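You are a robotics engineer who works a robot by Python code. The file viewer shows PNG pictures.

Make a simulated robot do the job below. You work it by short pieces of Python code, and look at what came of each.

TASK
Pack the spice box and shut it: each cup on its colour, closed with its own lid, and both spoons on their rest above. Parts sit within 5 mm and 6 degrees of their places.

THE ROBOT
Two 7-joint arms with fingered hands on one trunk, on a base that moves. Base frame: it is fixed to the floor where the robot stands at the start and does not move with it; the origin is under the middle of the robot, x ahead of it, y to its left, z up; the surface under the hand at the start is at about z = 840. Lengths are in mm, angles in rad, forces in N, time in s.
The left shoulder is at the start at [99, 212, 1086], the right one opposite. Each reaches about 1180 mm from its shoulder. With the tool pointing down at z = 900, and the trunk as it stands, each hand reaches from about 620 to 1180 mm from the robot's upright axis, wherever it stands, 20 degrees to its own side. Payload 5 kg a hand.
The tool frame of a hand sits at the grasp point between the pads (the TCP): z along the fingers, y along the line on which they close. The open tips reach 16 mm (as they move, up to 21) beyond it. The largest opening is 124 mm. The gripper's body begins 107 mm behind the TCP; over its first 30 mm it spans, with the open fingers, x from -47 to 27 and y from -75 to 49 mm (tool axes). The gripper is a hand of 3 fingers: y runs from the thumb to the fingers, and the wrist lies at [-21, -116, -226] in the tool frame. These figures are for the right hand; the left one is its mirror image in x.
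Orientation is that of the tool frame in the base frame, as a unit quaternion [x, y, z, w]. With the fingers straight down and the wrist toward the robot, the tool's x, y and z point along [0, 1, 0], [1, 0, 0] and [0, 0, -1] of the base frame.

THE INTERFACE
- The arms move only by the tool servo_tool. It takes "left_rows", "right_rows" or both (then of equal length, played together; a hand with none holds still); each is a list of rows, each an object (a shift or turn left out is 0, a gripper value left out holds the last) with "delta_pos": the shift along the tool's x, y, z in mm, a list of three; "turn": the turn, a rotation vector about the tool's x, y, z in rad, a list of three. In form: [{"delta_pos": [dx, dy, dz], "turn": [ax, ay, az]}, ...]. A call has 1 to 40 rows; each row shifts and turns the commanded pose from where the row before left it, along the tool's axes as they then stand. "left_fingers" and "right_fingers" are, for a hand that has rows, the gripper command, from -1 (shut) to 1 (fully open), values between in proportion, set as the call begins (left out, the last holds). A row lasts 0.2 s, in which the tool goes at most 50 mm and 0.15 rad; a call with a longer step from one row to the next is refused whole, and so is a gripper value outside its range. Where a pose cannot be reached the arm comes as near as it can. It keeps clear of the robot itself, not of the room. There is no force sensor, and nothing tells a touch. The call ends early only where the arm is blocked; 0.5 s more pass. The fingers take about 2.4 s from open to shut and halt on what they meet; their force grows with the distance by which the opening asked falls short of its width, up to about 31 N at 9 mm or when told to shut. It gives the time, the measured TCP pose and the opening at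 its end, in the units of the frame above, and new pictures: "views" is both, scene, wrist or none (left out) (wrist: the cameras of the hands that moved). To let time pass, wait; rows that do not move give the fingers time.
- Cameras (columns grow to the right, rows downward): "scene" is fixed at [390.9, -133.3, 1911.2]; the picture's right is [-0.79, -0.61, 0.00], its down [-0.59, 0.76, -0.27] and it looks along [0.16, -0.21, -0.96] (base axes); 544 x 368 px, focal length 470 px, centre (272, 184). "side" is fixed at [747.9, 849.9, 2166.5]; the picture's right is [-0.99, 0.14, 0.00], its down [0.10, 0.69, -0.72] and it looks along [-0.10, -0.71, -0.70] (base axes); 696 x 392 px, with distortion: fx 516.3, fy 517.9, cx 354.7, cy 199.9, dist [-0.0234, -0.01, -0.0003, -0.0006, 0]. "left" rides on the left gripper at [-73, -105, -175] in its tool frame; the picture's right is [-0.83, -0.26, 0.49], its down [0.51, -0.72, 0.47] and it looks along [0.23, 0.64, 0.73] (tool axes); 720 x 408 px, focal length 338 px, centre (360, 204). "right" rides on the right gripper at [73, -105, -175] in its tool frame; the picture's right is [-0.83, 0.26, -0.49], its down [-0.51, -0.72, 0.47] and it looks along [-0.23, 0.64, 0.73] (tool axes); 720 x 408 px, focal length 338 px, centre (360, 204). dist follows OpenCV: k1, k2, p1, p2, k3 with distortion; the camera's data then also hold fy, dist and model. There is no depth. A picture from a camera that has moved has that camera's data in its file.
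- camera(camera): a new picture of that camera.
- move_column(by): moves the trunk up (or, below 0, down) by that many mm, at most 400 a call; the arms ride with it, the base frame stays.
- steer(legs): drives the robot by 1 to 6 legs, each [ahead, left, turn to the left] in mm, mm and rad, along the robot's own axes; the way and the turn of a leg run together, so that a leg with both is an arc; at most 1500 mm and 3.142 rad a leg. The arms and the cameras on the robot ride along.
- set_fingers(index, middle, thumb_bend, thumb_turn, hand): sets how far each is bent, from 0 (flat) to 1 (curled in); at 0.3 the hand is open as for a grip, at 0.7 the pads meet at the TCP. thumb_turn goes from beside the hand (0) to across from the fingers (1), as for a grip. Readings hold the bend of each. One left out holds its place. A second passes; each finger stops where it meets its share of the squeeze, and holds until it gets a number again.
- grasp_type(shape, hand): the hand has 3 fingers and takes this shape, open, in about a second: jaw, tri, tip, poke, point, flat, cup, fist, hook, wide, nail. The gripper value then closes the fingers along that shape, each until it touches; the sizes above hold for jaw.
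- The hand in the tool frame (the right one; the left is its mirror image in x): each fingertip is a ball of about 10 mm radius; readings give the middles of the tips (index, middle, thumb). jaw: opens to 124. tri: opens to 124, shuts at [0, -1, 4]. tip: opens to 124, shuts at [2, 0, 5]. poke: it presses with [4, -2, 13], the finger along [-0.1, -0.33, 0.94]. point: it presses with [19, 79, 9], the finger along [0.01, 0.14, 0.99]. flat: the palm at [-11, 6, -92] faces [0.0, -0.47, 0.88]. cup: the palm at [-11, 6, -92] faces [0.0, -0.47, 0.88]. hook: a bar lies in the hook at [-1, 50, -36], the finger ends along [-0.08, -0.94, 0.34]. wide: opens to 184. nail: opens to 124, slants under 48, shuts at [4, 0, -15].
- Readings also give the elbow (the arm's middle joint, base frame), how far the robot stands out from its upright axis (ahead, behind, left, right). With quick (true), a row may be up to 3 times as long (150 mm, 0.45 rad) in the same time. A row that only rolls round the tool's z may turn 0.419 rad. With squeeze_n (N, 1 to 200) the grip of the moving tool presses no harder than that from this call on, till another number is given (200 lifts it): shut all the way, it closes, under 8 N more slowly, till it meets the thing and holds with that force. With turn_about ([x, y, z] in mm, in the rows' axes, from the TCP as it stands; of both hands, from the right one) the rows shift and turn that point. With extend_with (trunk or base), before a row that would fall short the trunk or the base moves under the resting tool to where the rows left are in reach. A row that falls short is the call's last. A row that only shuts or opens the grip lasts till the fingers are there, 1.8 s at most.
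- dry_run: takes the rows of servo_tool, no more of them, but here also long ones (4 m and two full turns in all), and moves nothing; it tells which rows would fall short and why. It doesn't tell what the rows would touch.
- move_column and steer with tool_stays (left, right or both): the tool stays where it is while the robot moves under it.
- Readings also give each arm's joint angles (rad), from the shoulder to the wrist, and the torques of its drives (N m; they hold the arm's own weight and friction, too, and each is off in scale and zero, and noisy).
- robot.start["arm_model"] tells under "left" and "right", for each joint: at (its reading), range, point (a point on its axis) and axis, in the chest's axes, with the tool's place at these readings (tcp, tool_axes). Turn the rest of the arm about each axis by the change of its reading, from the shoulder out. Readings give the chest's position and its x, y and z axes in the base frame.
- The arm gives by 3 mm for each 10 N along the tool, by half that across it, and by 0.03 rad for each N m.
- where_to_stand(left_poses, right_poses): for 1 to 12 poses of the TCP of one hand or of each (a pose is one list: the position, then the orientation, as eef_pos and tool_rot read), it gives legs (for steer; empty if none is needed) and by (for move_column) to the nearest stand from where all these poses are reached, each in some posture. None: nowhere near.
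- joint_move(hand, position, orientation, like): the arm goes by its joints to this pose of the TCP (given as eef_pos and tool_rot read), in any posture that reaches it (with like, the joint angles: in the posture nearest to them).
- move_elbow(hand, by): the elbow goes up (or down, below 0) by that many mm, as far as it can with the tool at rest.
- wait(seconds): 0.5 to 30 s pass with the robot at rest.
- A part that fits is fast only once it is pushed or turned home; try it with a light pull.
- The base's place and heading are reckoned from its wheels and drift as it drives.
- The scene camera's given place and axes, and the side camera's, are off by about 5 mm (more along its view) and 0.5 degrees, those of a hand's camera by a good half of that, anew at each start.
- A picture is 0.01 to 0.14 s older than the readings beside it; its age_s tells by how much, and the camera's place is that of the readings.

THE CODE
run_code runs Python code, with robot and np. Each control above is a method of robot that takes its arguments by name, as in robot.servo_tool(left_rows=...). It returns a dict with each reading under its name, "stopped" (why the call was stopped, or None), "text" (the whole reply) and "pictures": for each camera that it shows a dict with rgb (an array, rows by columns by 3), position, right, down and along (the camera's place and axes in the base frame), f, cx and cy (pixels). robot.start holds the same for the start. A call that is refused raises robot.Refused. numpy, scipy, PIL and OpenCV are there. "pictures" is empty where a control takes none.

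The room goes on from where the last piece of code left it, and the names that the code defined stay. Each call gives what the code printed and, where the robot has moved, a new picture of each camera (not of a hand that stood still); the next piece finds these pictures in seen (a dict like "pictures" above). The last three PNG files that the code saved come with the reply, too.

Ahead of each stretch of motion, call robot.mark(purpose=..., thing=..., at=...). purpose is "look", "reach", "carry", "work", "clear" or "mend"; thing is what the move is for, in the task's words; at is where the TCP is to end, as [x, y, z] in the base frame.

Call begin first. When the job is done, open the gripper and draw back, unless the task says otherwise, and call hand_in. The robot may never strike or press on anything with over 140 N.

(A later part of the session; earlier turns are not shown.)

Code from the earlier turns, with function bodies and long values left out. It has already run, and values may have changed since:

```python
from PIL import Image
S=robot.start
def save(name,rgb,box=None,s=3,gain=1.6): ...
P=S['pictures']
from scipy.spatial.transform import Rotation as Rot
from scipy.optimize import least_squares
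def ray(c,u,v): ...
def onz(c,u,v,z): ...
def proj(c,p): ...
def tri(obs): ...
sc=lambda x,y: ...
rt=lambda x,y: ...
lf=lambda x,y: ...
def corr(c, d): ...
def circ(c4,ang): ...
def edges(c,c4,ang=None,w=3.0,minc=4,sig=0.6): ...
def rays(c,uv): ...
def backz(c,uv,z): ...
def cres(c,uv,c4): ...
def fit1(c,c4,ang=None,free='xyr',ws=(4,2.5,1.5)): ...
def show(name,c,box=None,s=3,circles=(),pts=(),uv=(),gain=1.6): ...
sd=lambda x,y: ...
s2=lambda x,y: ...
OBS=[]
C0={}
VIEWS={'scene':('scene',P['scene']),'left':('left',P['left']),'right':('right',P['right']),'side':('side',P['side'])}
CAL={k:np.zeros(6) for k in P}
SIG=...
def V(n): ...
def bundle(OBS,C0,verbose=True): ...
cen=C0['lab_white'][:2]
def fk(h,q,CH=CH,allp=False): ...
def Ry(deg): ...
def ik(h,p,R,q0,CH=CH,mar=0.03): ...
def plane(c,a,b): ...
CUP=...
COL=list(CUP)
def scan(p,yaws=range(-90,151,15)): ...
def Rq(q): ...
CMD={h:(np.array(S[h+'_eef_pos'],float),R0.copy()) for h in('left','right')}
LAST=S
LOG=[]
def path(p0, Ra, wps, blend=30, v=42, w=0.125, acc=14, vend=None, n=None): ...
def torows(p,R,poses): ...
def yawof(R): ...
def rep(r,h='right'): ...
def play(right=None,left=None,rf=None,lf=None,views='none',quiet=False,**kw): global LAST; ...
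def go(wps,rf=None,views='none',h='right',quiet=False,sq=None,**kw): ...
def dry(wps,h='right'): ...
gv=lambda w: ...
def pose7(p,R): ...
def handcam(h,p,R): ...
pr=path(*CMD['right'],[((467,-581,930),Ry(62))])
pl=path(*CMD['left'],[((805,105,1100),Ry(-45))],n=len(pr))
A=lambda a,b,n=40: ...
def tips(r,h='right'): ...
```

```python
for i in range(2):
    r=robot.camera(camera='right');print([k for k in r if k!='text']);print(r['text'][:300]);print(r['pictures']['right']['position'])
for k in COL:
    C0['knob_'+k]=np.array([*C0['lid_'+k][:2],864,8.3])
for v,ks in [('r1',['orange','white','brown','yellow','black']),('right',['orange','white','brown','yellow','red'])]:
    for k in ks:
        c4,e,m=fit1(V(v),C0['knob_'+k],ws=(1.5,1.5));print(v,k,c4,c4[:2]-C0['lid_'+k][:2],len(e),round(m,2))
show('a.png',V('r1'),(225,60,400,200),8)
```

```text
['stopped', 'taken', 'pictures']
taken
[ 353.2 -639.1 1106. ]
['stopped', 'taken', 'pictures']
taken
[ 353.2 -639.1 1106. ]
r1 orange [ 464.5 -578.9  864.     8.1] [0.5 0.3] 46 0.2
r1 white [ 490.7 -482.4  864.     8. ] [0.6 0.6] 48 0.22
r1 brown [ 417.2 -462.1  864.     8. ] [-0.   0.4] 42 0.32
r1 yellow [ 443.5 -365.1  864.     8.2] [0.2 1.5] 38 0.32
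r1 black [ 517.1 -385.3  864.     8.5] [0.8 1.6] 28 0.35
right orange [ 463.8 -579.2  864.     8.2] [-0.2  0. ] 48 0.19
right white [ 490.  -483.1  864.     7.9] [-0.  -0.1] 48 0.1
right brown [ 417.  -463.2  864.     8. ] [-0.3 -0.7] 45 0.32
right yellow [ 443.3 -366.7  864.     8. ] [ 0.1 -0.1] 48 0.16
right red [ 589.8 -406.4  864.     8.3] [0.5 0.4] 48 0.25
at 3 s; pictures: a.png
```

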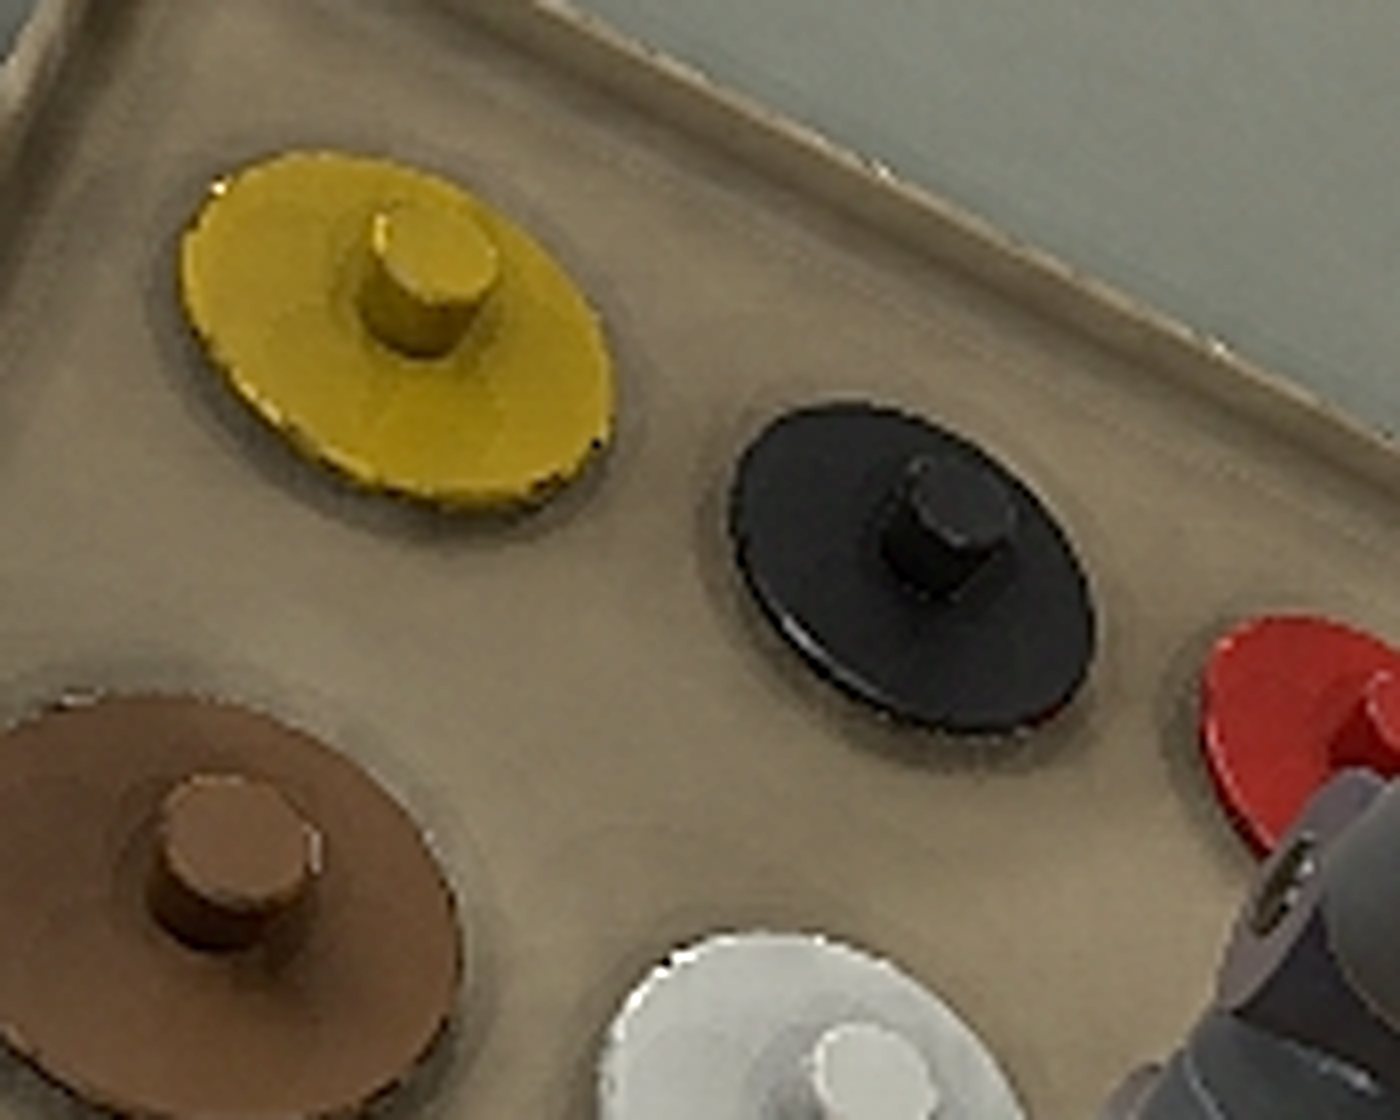

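```python
DV={}
def V(n):
    t,c=VIEWS[n];c=corr(c,CAL[t])
    return corr(c,DV[n]) if n in DV else c
def bundle(OBS,C0,verbose=True,fixr={'knob':8.0}):
    names=sorted({k for _,k,_ in OBS});cams=list(CAL)
    vv=sorted({v for v,_,_ in OBS if VIEWS[v][0] in('left','right')})
    grp=lambda k:k.split('_')[0]
    gs=sorted({grp(k) for k in names})
    x0=np.concatenate([CAL[c] for c in cams]+[DV.get(v,np.zeros(6)) for v in vv]+[C0[k][:2] for k in names]+[np.mean([C0[k][2:] for k in names if grp(k)==g],0) for g in gs])
    def unpack(x):
        cal={c:x[6*i:6*i+6] for i,c in enumerate(cams)};o=6*len(cams)
        dv={v:x[o+6*i:o+6*i+6] for i,v in enumerate(vv)};o+=6*len(vv)
        o2=o+2*len(names)
        C={k:np.r_[x[o+2*i:o+2*i+2],x[o2+2*gs.index(grp(k)):][:2]] for i,k in enumerate(names)}
        return cal,dv,C
    used={v for v,_,_ in OBS}
    def f(x):
        cal,dv,C=unpack(x);vs={n:corr(VIEWS[n][1],cal[VIEWS[n][0]]) for n in used}
        for v in vv: vs[v]=corr(vs[v],dv[v])
        r=[cres(vs[v],e,C[k])*(np.sqrt(8/48)/0.3) for v,k,e in OBS if len(e)>3]
        return np.concatenate(r+[cal[c]/SIG[c] for c in cams]+[dv[v]/[.8,.8,.8,.003,.003,.003] for v in vv])
    r=least_squares(f,x0,x_scale='jac',max_nfev=8)
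    cal,dv,C=unpack(r.x);CAL.update(cal);C0.update(C);DV.update(dv)
    if verbose:
        for c in cams: print(c,cal[c][:3],np.degrees(cal[c][3:]).round(2).tolist())
        for v in vv: print(' ',v,dv[v][:3],np.degrees(dv[v][3:]).round(2).tolist())
        for k in names: print(k,C[k],[(v,round(float(np.sqrt(np.mean(cres(V(v),e,C[k])**2))),2)) for v,kk,e in OBS if kk==k])
for v,ks in [('r1',['orange','white','brown','yellow']),('right',['orange','white','brown','yellow'])]:
    for k in ks:
        c4,e,m=fit1(V(v),C0['knob_'+k],ws=(1.5,1.5));OBS.append((v,'knob_'+k,e))
bundle(OBS,C0)
OFF={h:Rq(S[h+'_tool_rot']).T@(P[h]['position']-np.array(S[h+'_eef_pos'])) for h in('left','right')}
AX={h:Rq(S[h+'_tool_rot']).T@np.stack([P[h]['right'],P[h]['down'],P[h]['along']],1) for h in('left','right')}
print(OFF)
def toolof(c,h='right'):
    R=np.stack([c['right'],c['down'],c['along']],1)@np.linalg.inv(AX[h]);U,_,Vt=np.linalg.svd(R);R=U@Vt
    return c['position']-R@OFF[h],R
p,R=toolof(seen['right']);print(p,np.degrees(Rot.from_matrix(R@CMD['right'][1].T).as_rotvec()))
```

```text
scene [ 2.5  2.3 -1.4] [-0.32, -0.1, 0.41]
right [ 1.2 -0.4 -0.9] [-0.19, -0.12, -0.01]
left [ 1.  -1.1  1. ] [0.05, 0.07, -0.17]
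side [2.3 3.5 0.8] [-0.31, 0.24, -0.1]
  l1 [ 0.1 -0.2  0.2] [-0.0, 0.04, -0.06]
  left [ 0.1  0.1 -0.2] [0.03, 0.0, -0.04]
  r1 [-0.1  0.5  1. ] [-0.16, -0.05, -0.01]
  right [ 0.3 -0.6 -1. ] [0.05, -0.02, 0.0]
knob_brown [ 417.6 -464.3  863.9    8.1] [('r1', 0.41), ('right', 0.38)]
knob_orange [ 465.  -580.9  863.9    8.1] [('r1', 0.32), ('right', 0.32)]
knob_white [ 491.1 -484.2  863.9    8.1] [('r1', 0.28), ('right', 0.23)]
knob_yellow [ 443.6 -367.4  863.9    8.1] [('r1', 0.38), ('right', 0.29)]
lab_black [ 744.6 -205.5  845.2   25.9] [('scene', 0.35), ('left', 0.24), ('l1', 0.08)]
lab_brown [ 797.5 -233.6  845.2   25.9] [('scene', 0.32), ('left', 0.16), ('side', 0.2), ('l1', 0.22)]
lab_green [ 849.  -201.9  845.2   25.9] [('scene', 0.26), ('left', 0.36), ('side', 0.42), ('l1', 0.31)]
lab_orange [ 742.6 -145.5  845.2   25.9] [('scene', 0.38), ('left', 0.18)]
lab_red [ 846.5 -141.1  845.2   25.9] [('scene', 0.21), ('left', 0.22), ('right', 0.1)]
lab_white [ 795.7 -173.4  845.2   25.9] [('scene', 0.11), ('left', 0.23), ('side', 0.33), ('l1', 0.2)]
lab_yellow [ 793.1 -113.1  845.2   25.9] [('scene', 0.16), ('left', 0.25)]
lid_black [ 517.7 -387.3  850.4   28.9] [('scene', 0.23), ('right', 0.34), ('side', 0.47), ('r1', 0.34)]
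lid_brown [ 418.  -463.7  850.4   28.9] [('scene', 0.49), ('right', 0.5), ('side', 0.49), ('r1', 0.48)]
lid_green [ 440.1 -676.7  850.4   28.9] [('scene', 0.42), ('side', 0.42)]
lid_orange [ 465.3 -580.9  850.4   28.9] [('scene', 0.32), ('right', 0.41), ('side', 0.42), ('r1', 0.33)]
lid_red [ 591.4 -407.1  850.4   28.9] [('scene', 0.34), ('right', 0.34)]
lid_white [ 491.5 -484.1  850.4   28.9] [('scene', 0.18), ('right', 0.25), ('side', 0.36), ('r1', 0.25)]
lid_yellow [ 444.  -367.2  850.4   28.9] [('scene', 0.34), ('right', 0.46), ('side', 0.39), ('r1', 0.33)]
{'left': array([ -72.3, -104.7, -174.8]), 'right': array([  73. , -104.8, -175. ])}
[ 466.1 -580.2  930.7] [-0.   0.1  0.3]
at 3 s; pictures: none, as the robot has not moved
```

```python
KOFF=np.array([-3.7,0.8,0])
def at(xy,z,yaw,off=None):
    R=Ry(yaw);o=KOFF if off is None else off
    p=np.array([xy[0],xy[1],0.])-R@np.array([o[0],o[1],0]);p[2]=z;return p,R
t=at(C0['knob_orange'],866.5,62)
robot.mark(purpose='reach',thing='orange lid',at=t[0].tolist())
r=go([at(C0['knob_orange'],895,62),t],rf=gv(26),vend=5)
```

```text
right t=4.7 stop=None pos=[ 461.6 -579.1  867.2] err=[0.2 0.8 0.7] rot err=[ 0.2 -0.1 -0. ] yaw=62.0 w=24.7 tips=[[7.8, 20.5, 3.8], [-14.9, 22.1, 5.8], [0.3, -24.0, 3.9]] elbow=[19.6, -657.5, 922.5] q=[0.063, 1.121, 0.935, 1.937, 1.873, -1.637, -0.946]
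at 5 s; pictures: scene, right, side
```

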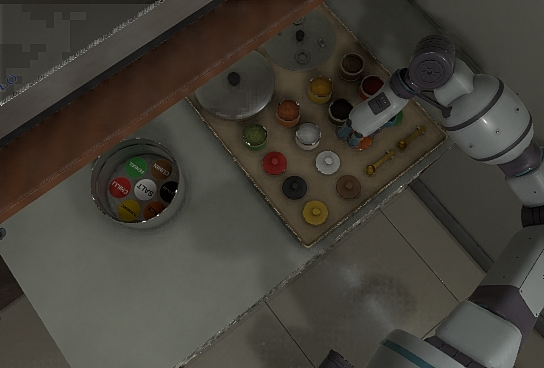

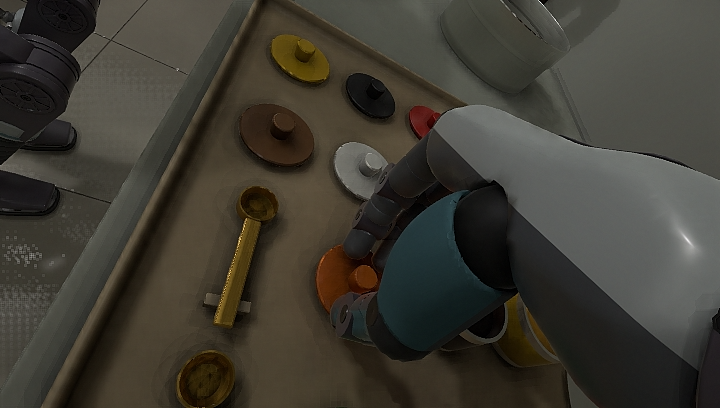

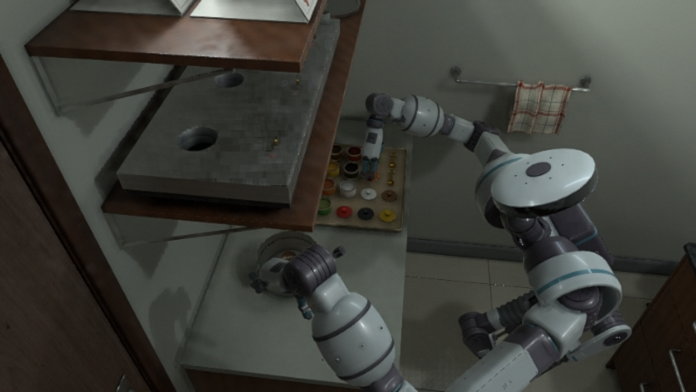

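```python
VIEWS['r2']=('right',seen['right'])
print(toolof(seen['right'])[0])
for k in ['yellow','brown','white','black']:
    c4,e,m=fit1(V('r2'),C0['lid_'+k],ws=(4,2.5,1.5));print(k,c4,c4-C0['lid_'+k],len(e),m)
show('a.png',V('r2'),(270,190,430,350),8,[C0['lid_orange'],C0['knob_orange']],pts=tips(LAST))
```

```text
[ 460.5 -578.6  868.2]
yellow [ 445.1 -365.5  850.4   29.2] [1.1 1.7 0.  0.3] 37 0.20633137420071943
brown [ 418.6 -463.1  850.4   29.1] [0.5 0.6 0.  0.2] 35 0.19067034566354862
white [ 493.  -483.2  850.4   29.5] [1.5 0.8 0.  0.6] 30 0.11607624857973554
black [ 519.2 -385.4  850.4   29.3] [1.5 2.  0.  0.4] 39 0.20314263003640876
at 5 s; pictures: a.png
```

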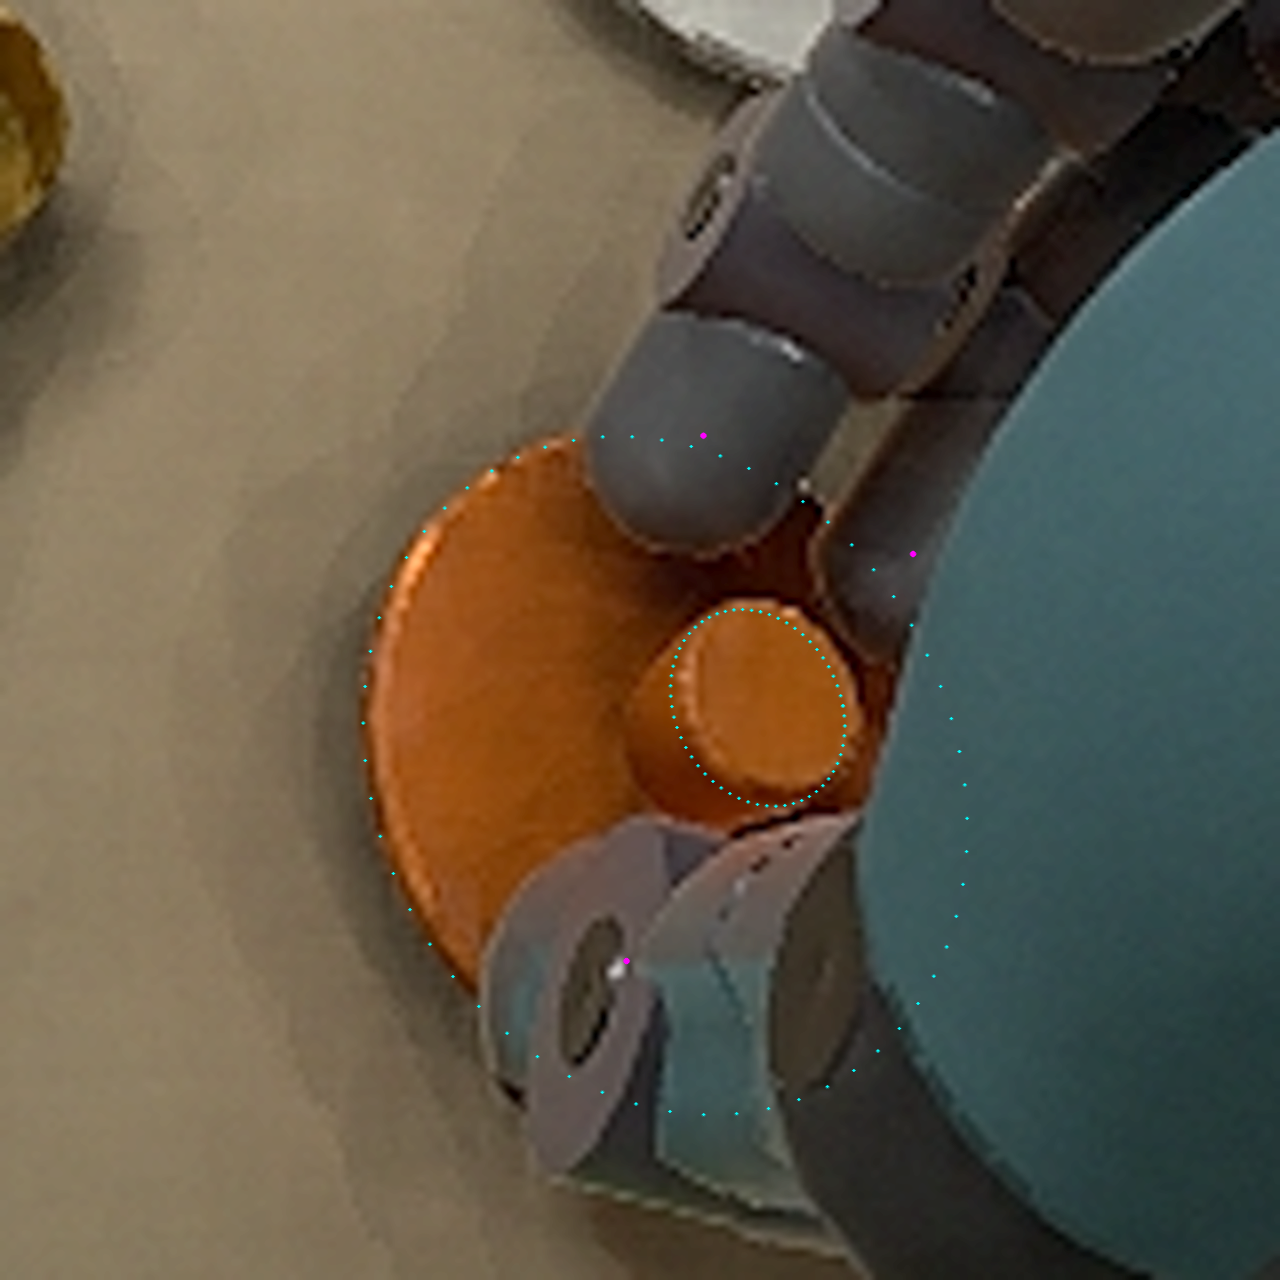

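```python
for k in ['yellow','brown','white','black']:
    c4,e,m=fit1(V('r2'),C0['lid_'+k],ws=(2.5,1.5));OBS.append(('r2','lid_'+k,e))
VIEWS['s1']=('scene',seen['scene'])
ims=[]
for v,ks in [('right',['green','orange','white','black','yellow']),('scene',['green','orange','white','black','yellow','brown']),('s1',['red'])]:
    for k in ks:
        c4,e,m=fit1(V(v),[CUP[k][0]-1.5,CUP[k][1]-.3,882,25.3],ws=(2,1.5,1.2));print(v,k,c4,len(e),round(m,2))
        C0['cup_'+k]=c4;OBS.append((v,'cup_'+k,e))
bundle(OBS,C0)
show('a.png',V('right'),(215,120,375,300),8,[C0['cup_'+k] for k in COL]+[[*C0['cup_'+k][:2],847,28.5] for k in COL])
```

```text
right green [ 666.5 -426.6  882.    26.8] 43 0.14
right orange [ 640.3 -524.1  882.    26.5] 48 0.15
right white [ 566.5 -504.   882.    26.7] 32 0.1
right black [ 540.1 -601.5  882.    26.6] 39 0.09
right yellow [ 614.5 -621.4  882.    26.5] 44 0.13
scene green [ 663.2 -427.5  882.    27.1] 35 0.25
scene orange [ 638.1 -523.4  882.    27.2] 43 0.19
scene white [ 564.7 -502.4  882.    28.3] 38 0.18
scene black [ 539.4 -602.1  882.    26.6] 46 0.2
scene yellow [ 611.6 -619.5  882.    27.3] 40 0.23
scene brown [ 586.7 -717.3  882.    26.2] 48 0.2
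s1 red [ 513.3 -697.7  882.    26. ] 42 0.13
scene [ 2.9  2.8 -1.9] [-0.28, -0.11, 0.39]
right [ 1.3 -0.6  0.2] [-0.24, -0.21, 0.02]
left [ 1.1 -1.   1.4] [0.03, 0.07, -0.2]
side [ 1.5  3.1 -1.6] [-0.32, 0.27, -0.16]
  l1 [ 0.1 -0.2  0.2] [-0.02, 0.04, -0.05]
  left [ 0.1  0.  -0.1] [0.03, 0.0, -0.07]
  r1 [-0.2  0.7  0.5] [-0.1, 0.02, -0.03]
  r2 [ 0.1 -0.4  0.2] [-0.11, -0.13, 0.05]
  right [ 0.3 -0.4 -0.7] [0.07, -0.01, -0.01]
cup_black [ 538.7 -600.7  884.5   26.6] [('right', 0.28), ('scene', 0.37)]
cup_brown [ 586.4 -716.4  884.5   26.6] [('scene', 0.33)]
cup_green [ 663.2 -427.   884.5   26.6] [('right', 0.31), ('scene', 0.43)]
cup_orange [ 637.7 -523.4  884.5   26.6] [('right', 0.29), ('scene', 0.4)]
cup_red [ 513.  -696.9  884.5   26.6] [('s1', 0.33)]
cup_white [ 564.3 -502.9  884.5   26.6] [('right', 0.42), ('scene', 0.8)]
cup_yellow [ 611.9 -619.7  884.5   26.6] [('right', 0.39), ('scene', 0.55)]
knob_brown [ 417.7 -464.3  864.     8.1] [('r1', 0.41), ('right', 0.38)]
knob_orange [ 465.1 -580.6  864.     8.1] [('r1', 0.32), ('right', 0.32)]
knob_white [ 491.1 -484.1  864.     8.1] [('r1', 0.28), ('right', 0.24)]
knob_yellow [ 443.7 -367.5  864.     8.1] [('r1', 0.38), ('right', 0.29)]
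lab_black [ 745.  -205.7  844.3   25.9] [('scene', 0.34), ('left', 0.24), ('l1', 0.08)]
lab_brown [ 798.  -233.8  844.3   25.9] [('scene', 0.33), ('left', 0.16), ('side', 0.2), ('l1', 0.22)]
lab_green [ 849.5 -202.   844.3   25.9] [('scene', 0.27), ('left', 0.36), ('side', 0.41), ('l1', 0.3)]
lab_orange [ 742.9 -145.6  844.3   25.9] [('scene', 0.38), ('left', 0.18)]
lab_red [ 846.8 -141.1  844.3   25.9] [('scene', 0.21), ('left', 0.23), ('right', 0.19)]
lab_white [ 796.1 -173.6  844.3   25.9] [('scene', 0.12), ('left', 0.23), ('side', 0.34), ('l1', 0.2)]
lab_yellow [ 793.4 -113.2  844.3   25.9] [('scene', 0.16), ('left', 0.25)]
lid_black [ 517.5 -387.5  850.6   28.8] [('scene', 0.24), ('right', 0.32), ('side', 0.51), ('r1', 0.33), ('r2', 0.26)]
lid_brown [ 418.1 -463.8  850.6   28.8] [('scene', 0.53), ('right', 0.53), ('side', 0.5), ('r1', 0.48), ('r2', 0.26)]
lid_green [ 440.2 -677.1  850.6   28.8] [('scene', 0.44), ('side', 0.43)]
lid_orange [ 465.3 -580.7  850.6   28.8] [('scene', 0.34), ('right', 0.44), ('side', 0.41), ('r1', 0.33)]
lid_red [ 591.1 -407.2  850.6   28.8] [('scene', 0.36), ('right', 0.33)]
lid_white [ 491.4 -484.   850.6   28.8] [('scene', 0.21), ('right', 0.25), ('side', 0.36), ('r1', 0.25), ('r2', 0.24)]
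lid_yellow [ 444.1 -367.4  850.6   28.8] [('scene', 0.33), ('right', 0.47), ('side', 0.37), ('r1', 0.33), ('r2', 0.3)]
at 5 s; pictures: a.png
```

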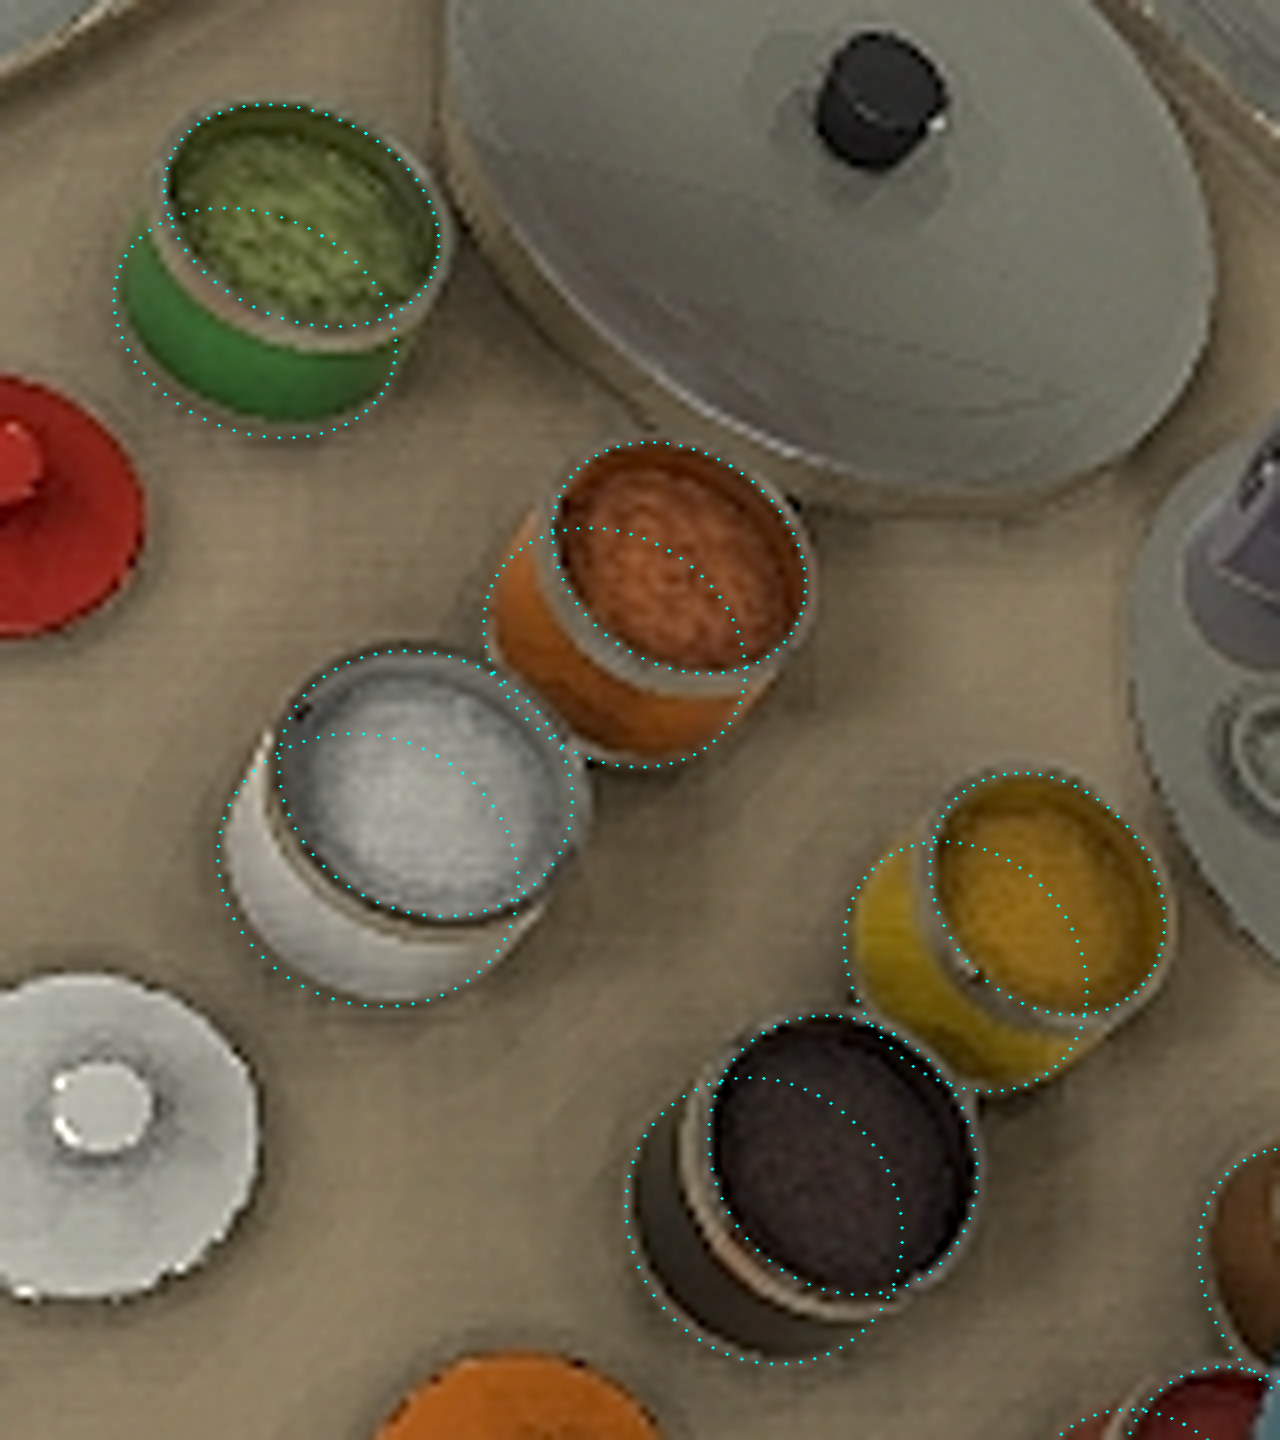

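```python
def hold(n=1,rf=None,sq=None,views='none',quiet=False):
    ex={} if sq is None else {'squeeze_n':sq}
    return play(right=[CMD['right']]*n,rf=rf,views=views,quiet=quiet,**ex)
r=hold(1,rf=-1,sq=20,views='wrist');g0=r['pictures']['right']
t=at(C0['cup_orange'],922,62)
robot.mark(purpose='carry',thing='orange lid',at=t[0].tolist())
p,R=CMD['right']
r=go([(np.array([p[0],p[1],928]),R),t],blend=25,acc=9)
a=show(None,g0,(270,190,430,350),5)
r=robot.camera(camera='right');g1=r['pictures']['right']
b=show(None,g1,(270,190,430,350),5)
Image.fromarray(np.hstack([a,b])).save('a.png')
```

```text
right t=5.7 stop=None pos=[ 462.9 -578.5  869. ] err=[1.5 1.4 2.5] rot err=[ 0.2 -0.1 -0. ] yaw=62.0 w=12.0 tips=[[8.9, 11.9, 6.3], [-15.5, 11.8, 5.0], [-0.5, -23.1, 3.9]] elbow=[21.2, -654.7, 924.9] q=[0.063, 1.121, 0.937, 1.937, 1.874, -1.637, -0.944]
right t=8.2 stop=None pos=[ 633.6 -522.1  922.5] err=[-0.5  0.3  0.5] rot err=[ 0.1 -0.  -0. ] yaw=62.0 w=3.5 tips=[[8.1, 4.0, 3.0], [-15.8, 8.3, 5.1], [-0.2, -19.3, 2.6]] elbow=[161.8, -687.8, 1125.9] q=[0.044, 1.665, 0.648, 1.714, 2.176, -1.218, -0.965]
at 8 s; pictures: scene, right, side, a.png
```

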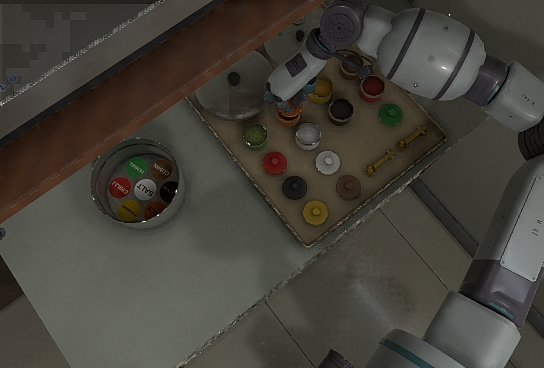

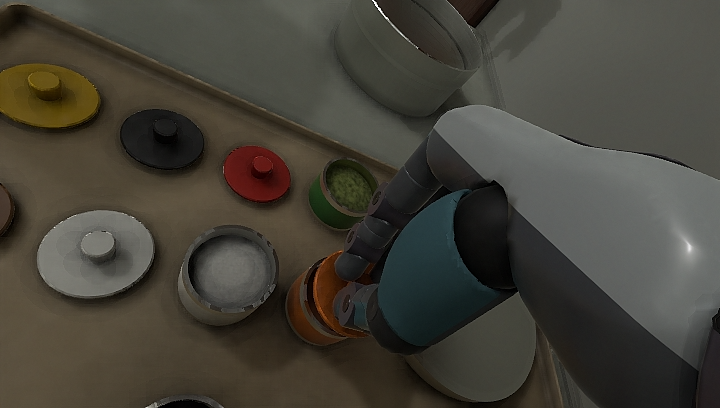

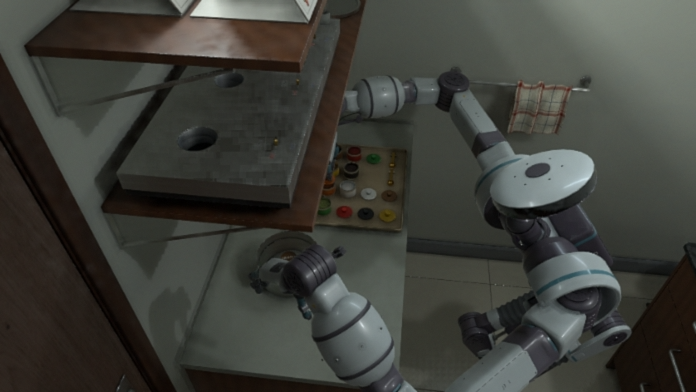

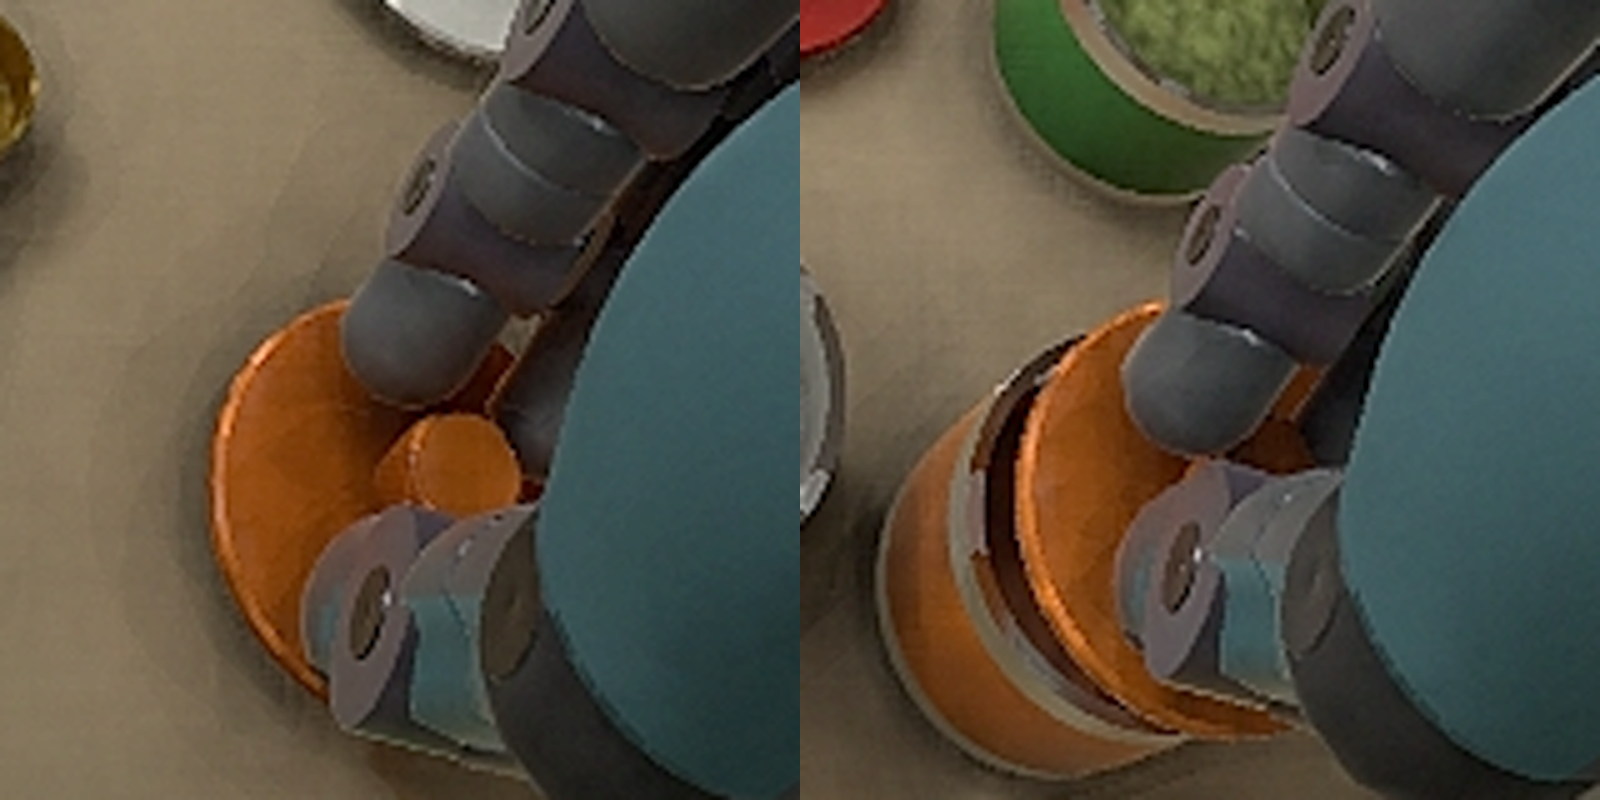

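```python
def toolcam(c,h='right'):
    # the calibrated hand camera in a frame: x=tool x, y=tool y, z=tool z
    o=dict(c);o['position']=OFF[h].copy();o['right'],o['down'],o['along']=AX[h].T
    return corr(o,CAL[h])
def tilted(c,cen3,rv):
    # camera expressed in a frame rotated by rv about cen3
    Q=Rot.from_rotvec(rv).as_matrix();o=dict(c)
    o['position']=Q.T@(c['position']-cen3)+cen3
    for k in('right','down','along'):o[k]=Q.T@c[k]
    return o
def lidedge(c,c4,angs,ws=(4,2.5,1.5),free='xy'):
    return fit1(toolcam(c),c4,angs,free,ws)
tc0,tc1=toolcam(g0),toolcam(g1)
a=show(None,tc0,(300,220,400,350),8,[[-3.7,0.8,17.5,28.8],[-3.7,.8,3.5,8]],pts=LOG[-2]['right_fingertips'])
b=show(None,tc1,(280,220,400,350),8,[[-3.7,0.8,17.5,28.8],[-3.7,.8,3.5,8]],pts=LOG[-1]['right_fingertips'])
Image.fromarray(np.hstack([a,b])).save('a.png')
VIEWS['r3']=('right',g1)
for k in ['yellow','white','black','red']:
    c4,e,m=fit1(V('r3'),C0['lid_'+k],ws=(4,2.5,1.5));print(k,c4,c4-C0['lid_'+k],len(e),m);OBS.append(('r3','lid_'+k,e))
    c4,e,m=fit1(V('r3'),[*c4[:2],864.5,8],ws=(2,1.5));print(k,c4,len(e),m)
for k in ['white','green']:
    c4,e,m=fit1(V('r3'),C0['cup_'+k],ws=(2,1.5));print(k,c4,c4-C0['cup_'+k],len(e),m)
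show('b.png',V('r3'),(160,140,400,360),6,[C0['cup_'+k] for k in COL]+[[*C0['cup_'+k][:2],846,28.5] for k in COL])
```

```text
yellow [ 444.5 -368.   850.6   28.9] [ 0.5 -0.6  0.   0.1] 30 0.13146295640704025
yellow [ 444.2 -368.3  864.5    7.8] 37 0.21328119993690967
white [ 491.5 -484.   850.6   28.4] [ 0.1  0.   0.  -0.4] 40 0.20856186422189438
white [ 491.6 -484.4  864.5    7.8] 43 0.1219662369474882
black [ 518.1 -388.4  850.6   29.1] [ 0.5 -0.8  0.   0.3] 41 0.2866249825512043
black [ 517.3 -388.7  864.5    7.8] 35 0.3854667280955534
red [ 591.2 -407.2  850.6   28.5] [ 0.1 -0.   0.  -0.4] 42 0.2981067227922808
red [ 590.9 -407.4  864.5    8. ] 36 0.28938694894144756
white [ 564.9 -502.9  884.5   27.1] [ 0.6 -0.   0.   0.5] 24 0.4456132623338922
green [ 664.3 -428.3  884.5   26.4] [ 1.  -1.3  0.  -0.2] 36 0.11048639025392733
at 8 s; pictures: a.png, b.png
```

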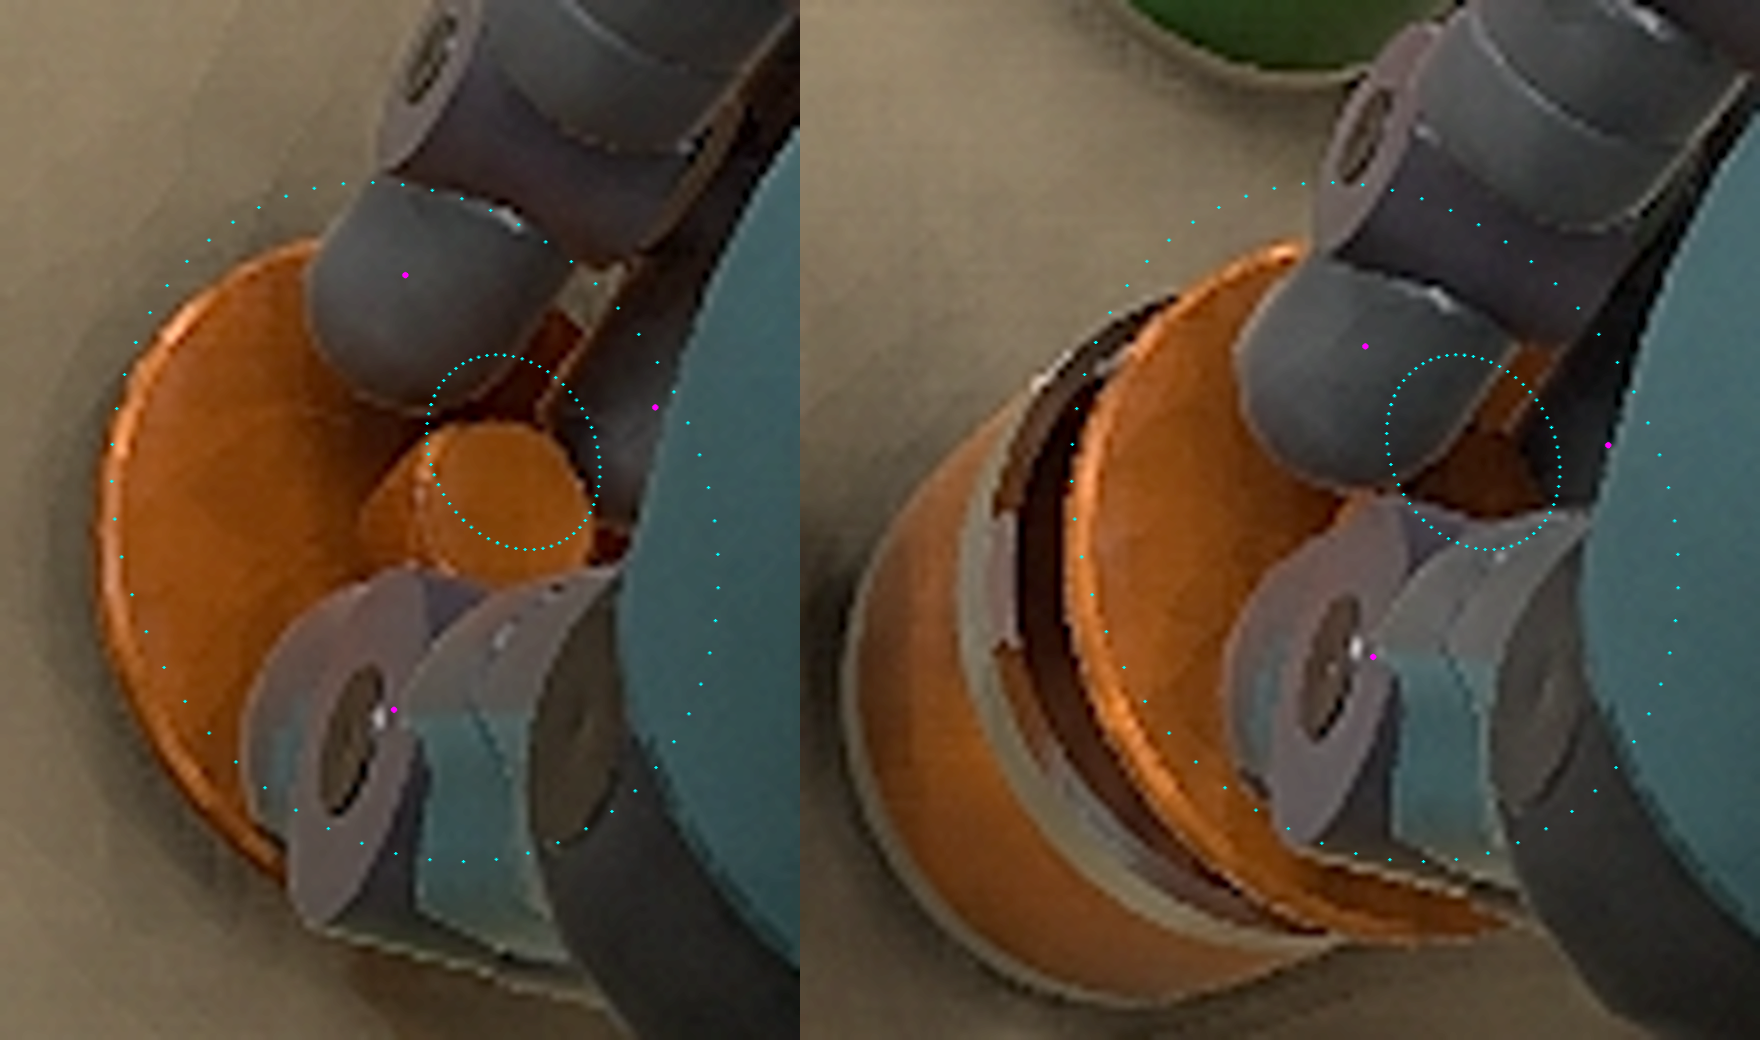

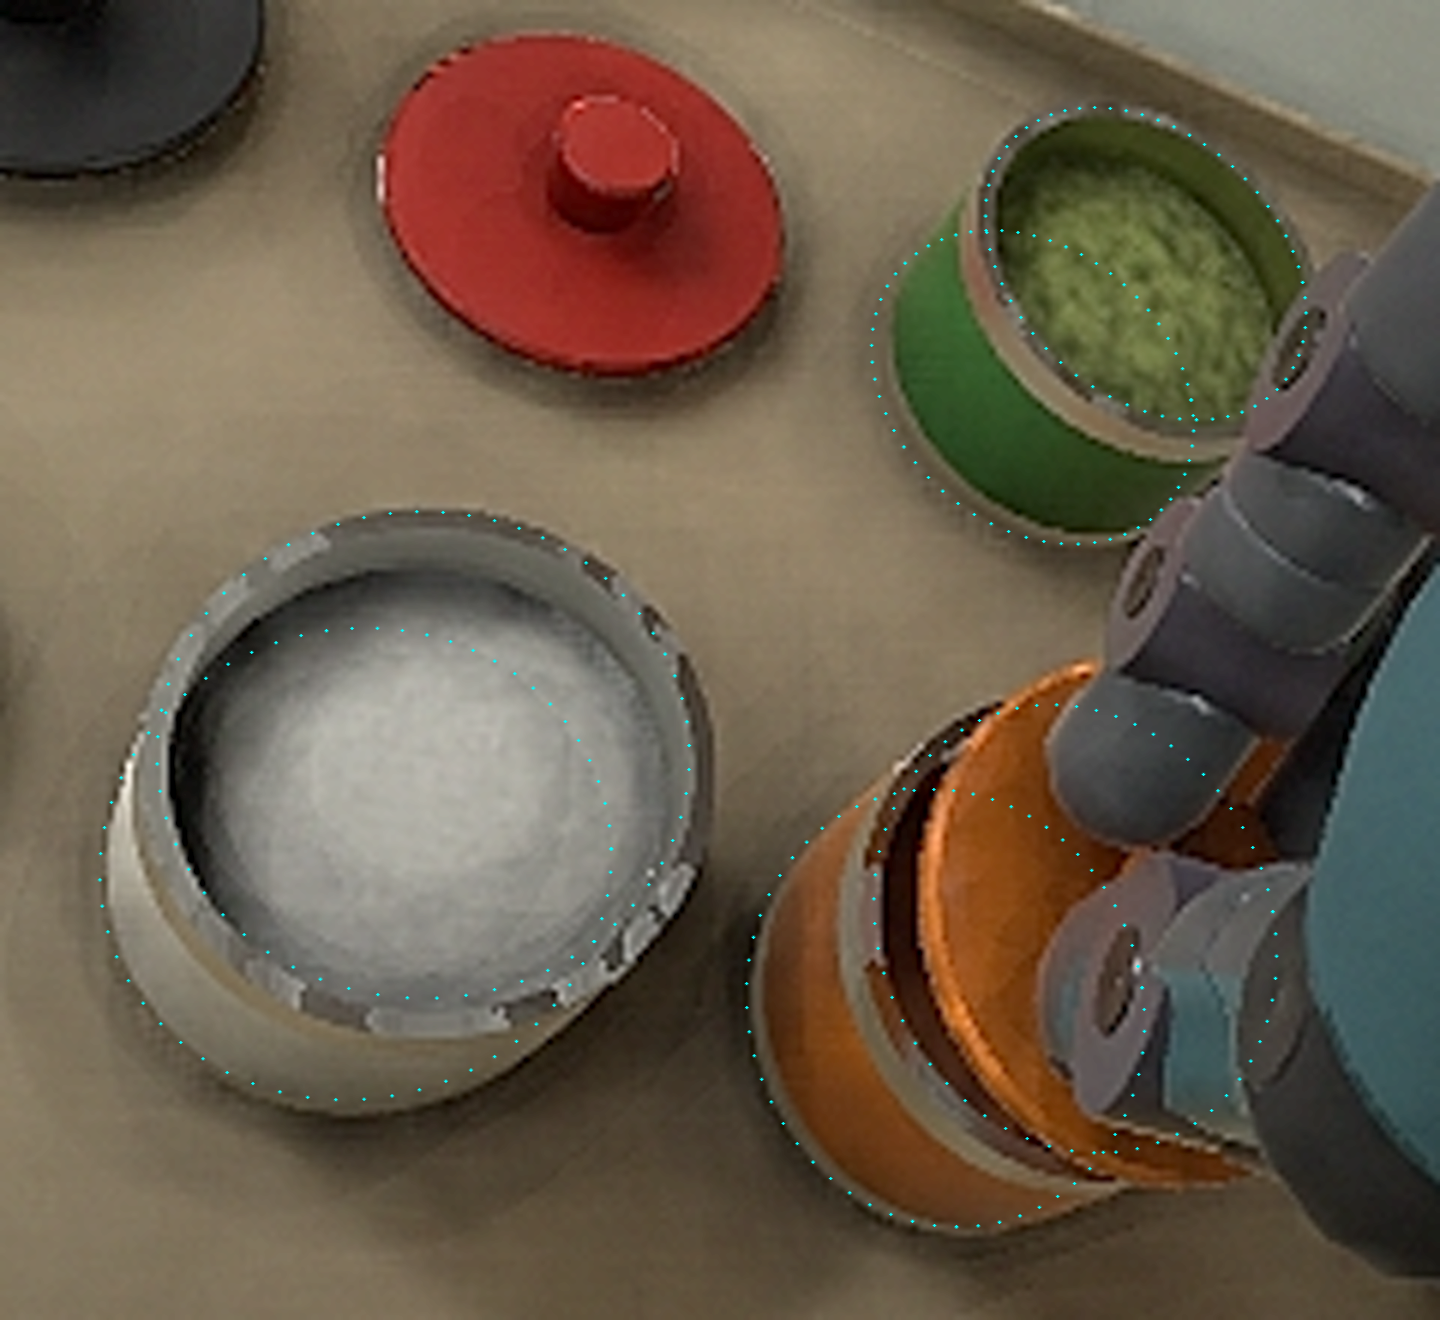

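```python
def lidfit(c,c4,angs,ws=(4,2.5,1.5),free='xyz',verbose=True):
    tc=toolcam(c);c4,e,m=fit1(tc,c4,angs,free,ws)
    def f(x): return np.r_[cres(tilted(tc,x[:3],[x[3],x[4],0]),e,[*x[:3],c4[3]])/0.25,x[3:]/0.2]
    r=least_squares(f,[*c4[:3],0,0]);cov=np.linalg.inv(r.jac.T@r.jac)
    if verbose: print('level fit',c4,len(e),round(m,2),'| tilt fit',r.x[:3],np.degrees(r.x[3:]),'sd',np.sqrt(np.diag(cov))*[1,1,1,57,57])
    return c4,e
an0=A(-60,62,50);an1=np.r_[A(-135,55,80)]
c40,e0=lidfit(g0,[-3.7,-4,17.5,28.8],an0,free='xy')
c41,e1=lidfit(g1,[-3.7,-4,21,28.8],an1,ws=(5,3,2,1.5))
a=show(None,tc0,(300,220,400,350),8,[c40,[*c40[:2],c40[2]-14,8]],uv=e0)
b=show(None,tc1,(280,220,400,350),8,[c41,[*c41[:2],c41[2]-14,8]],uv=e1)
Image.fromarray(np.hstack([a,b])).save('a.png')
```

```text
level fit [-4.7 -4.1 17.5 28.8] 44 0.14 | tilt fit [-2.1 -9.7  5.6] [ 2.9 -3.3] sd [ 2.9  6.1 12.5  3.5  2.8]
level fit [-6.6 -4.  21.2 28.8] 63 0.22 | tilt fit [-6.7 -3.8 21.9] [0.1 0.9] sd [0.1 0.1 0.4 0.4 0.6]
at 8 s; pictures: a.png
```

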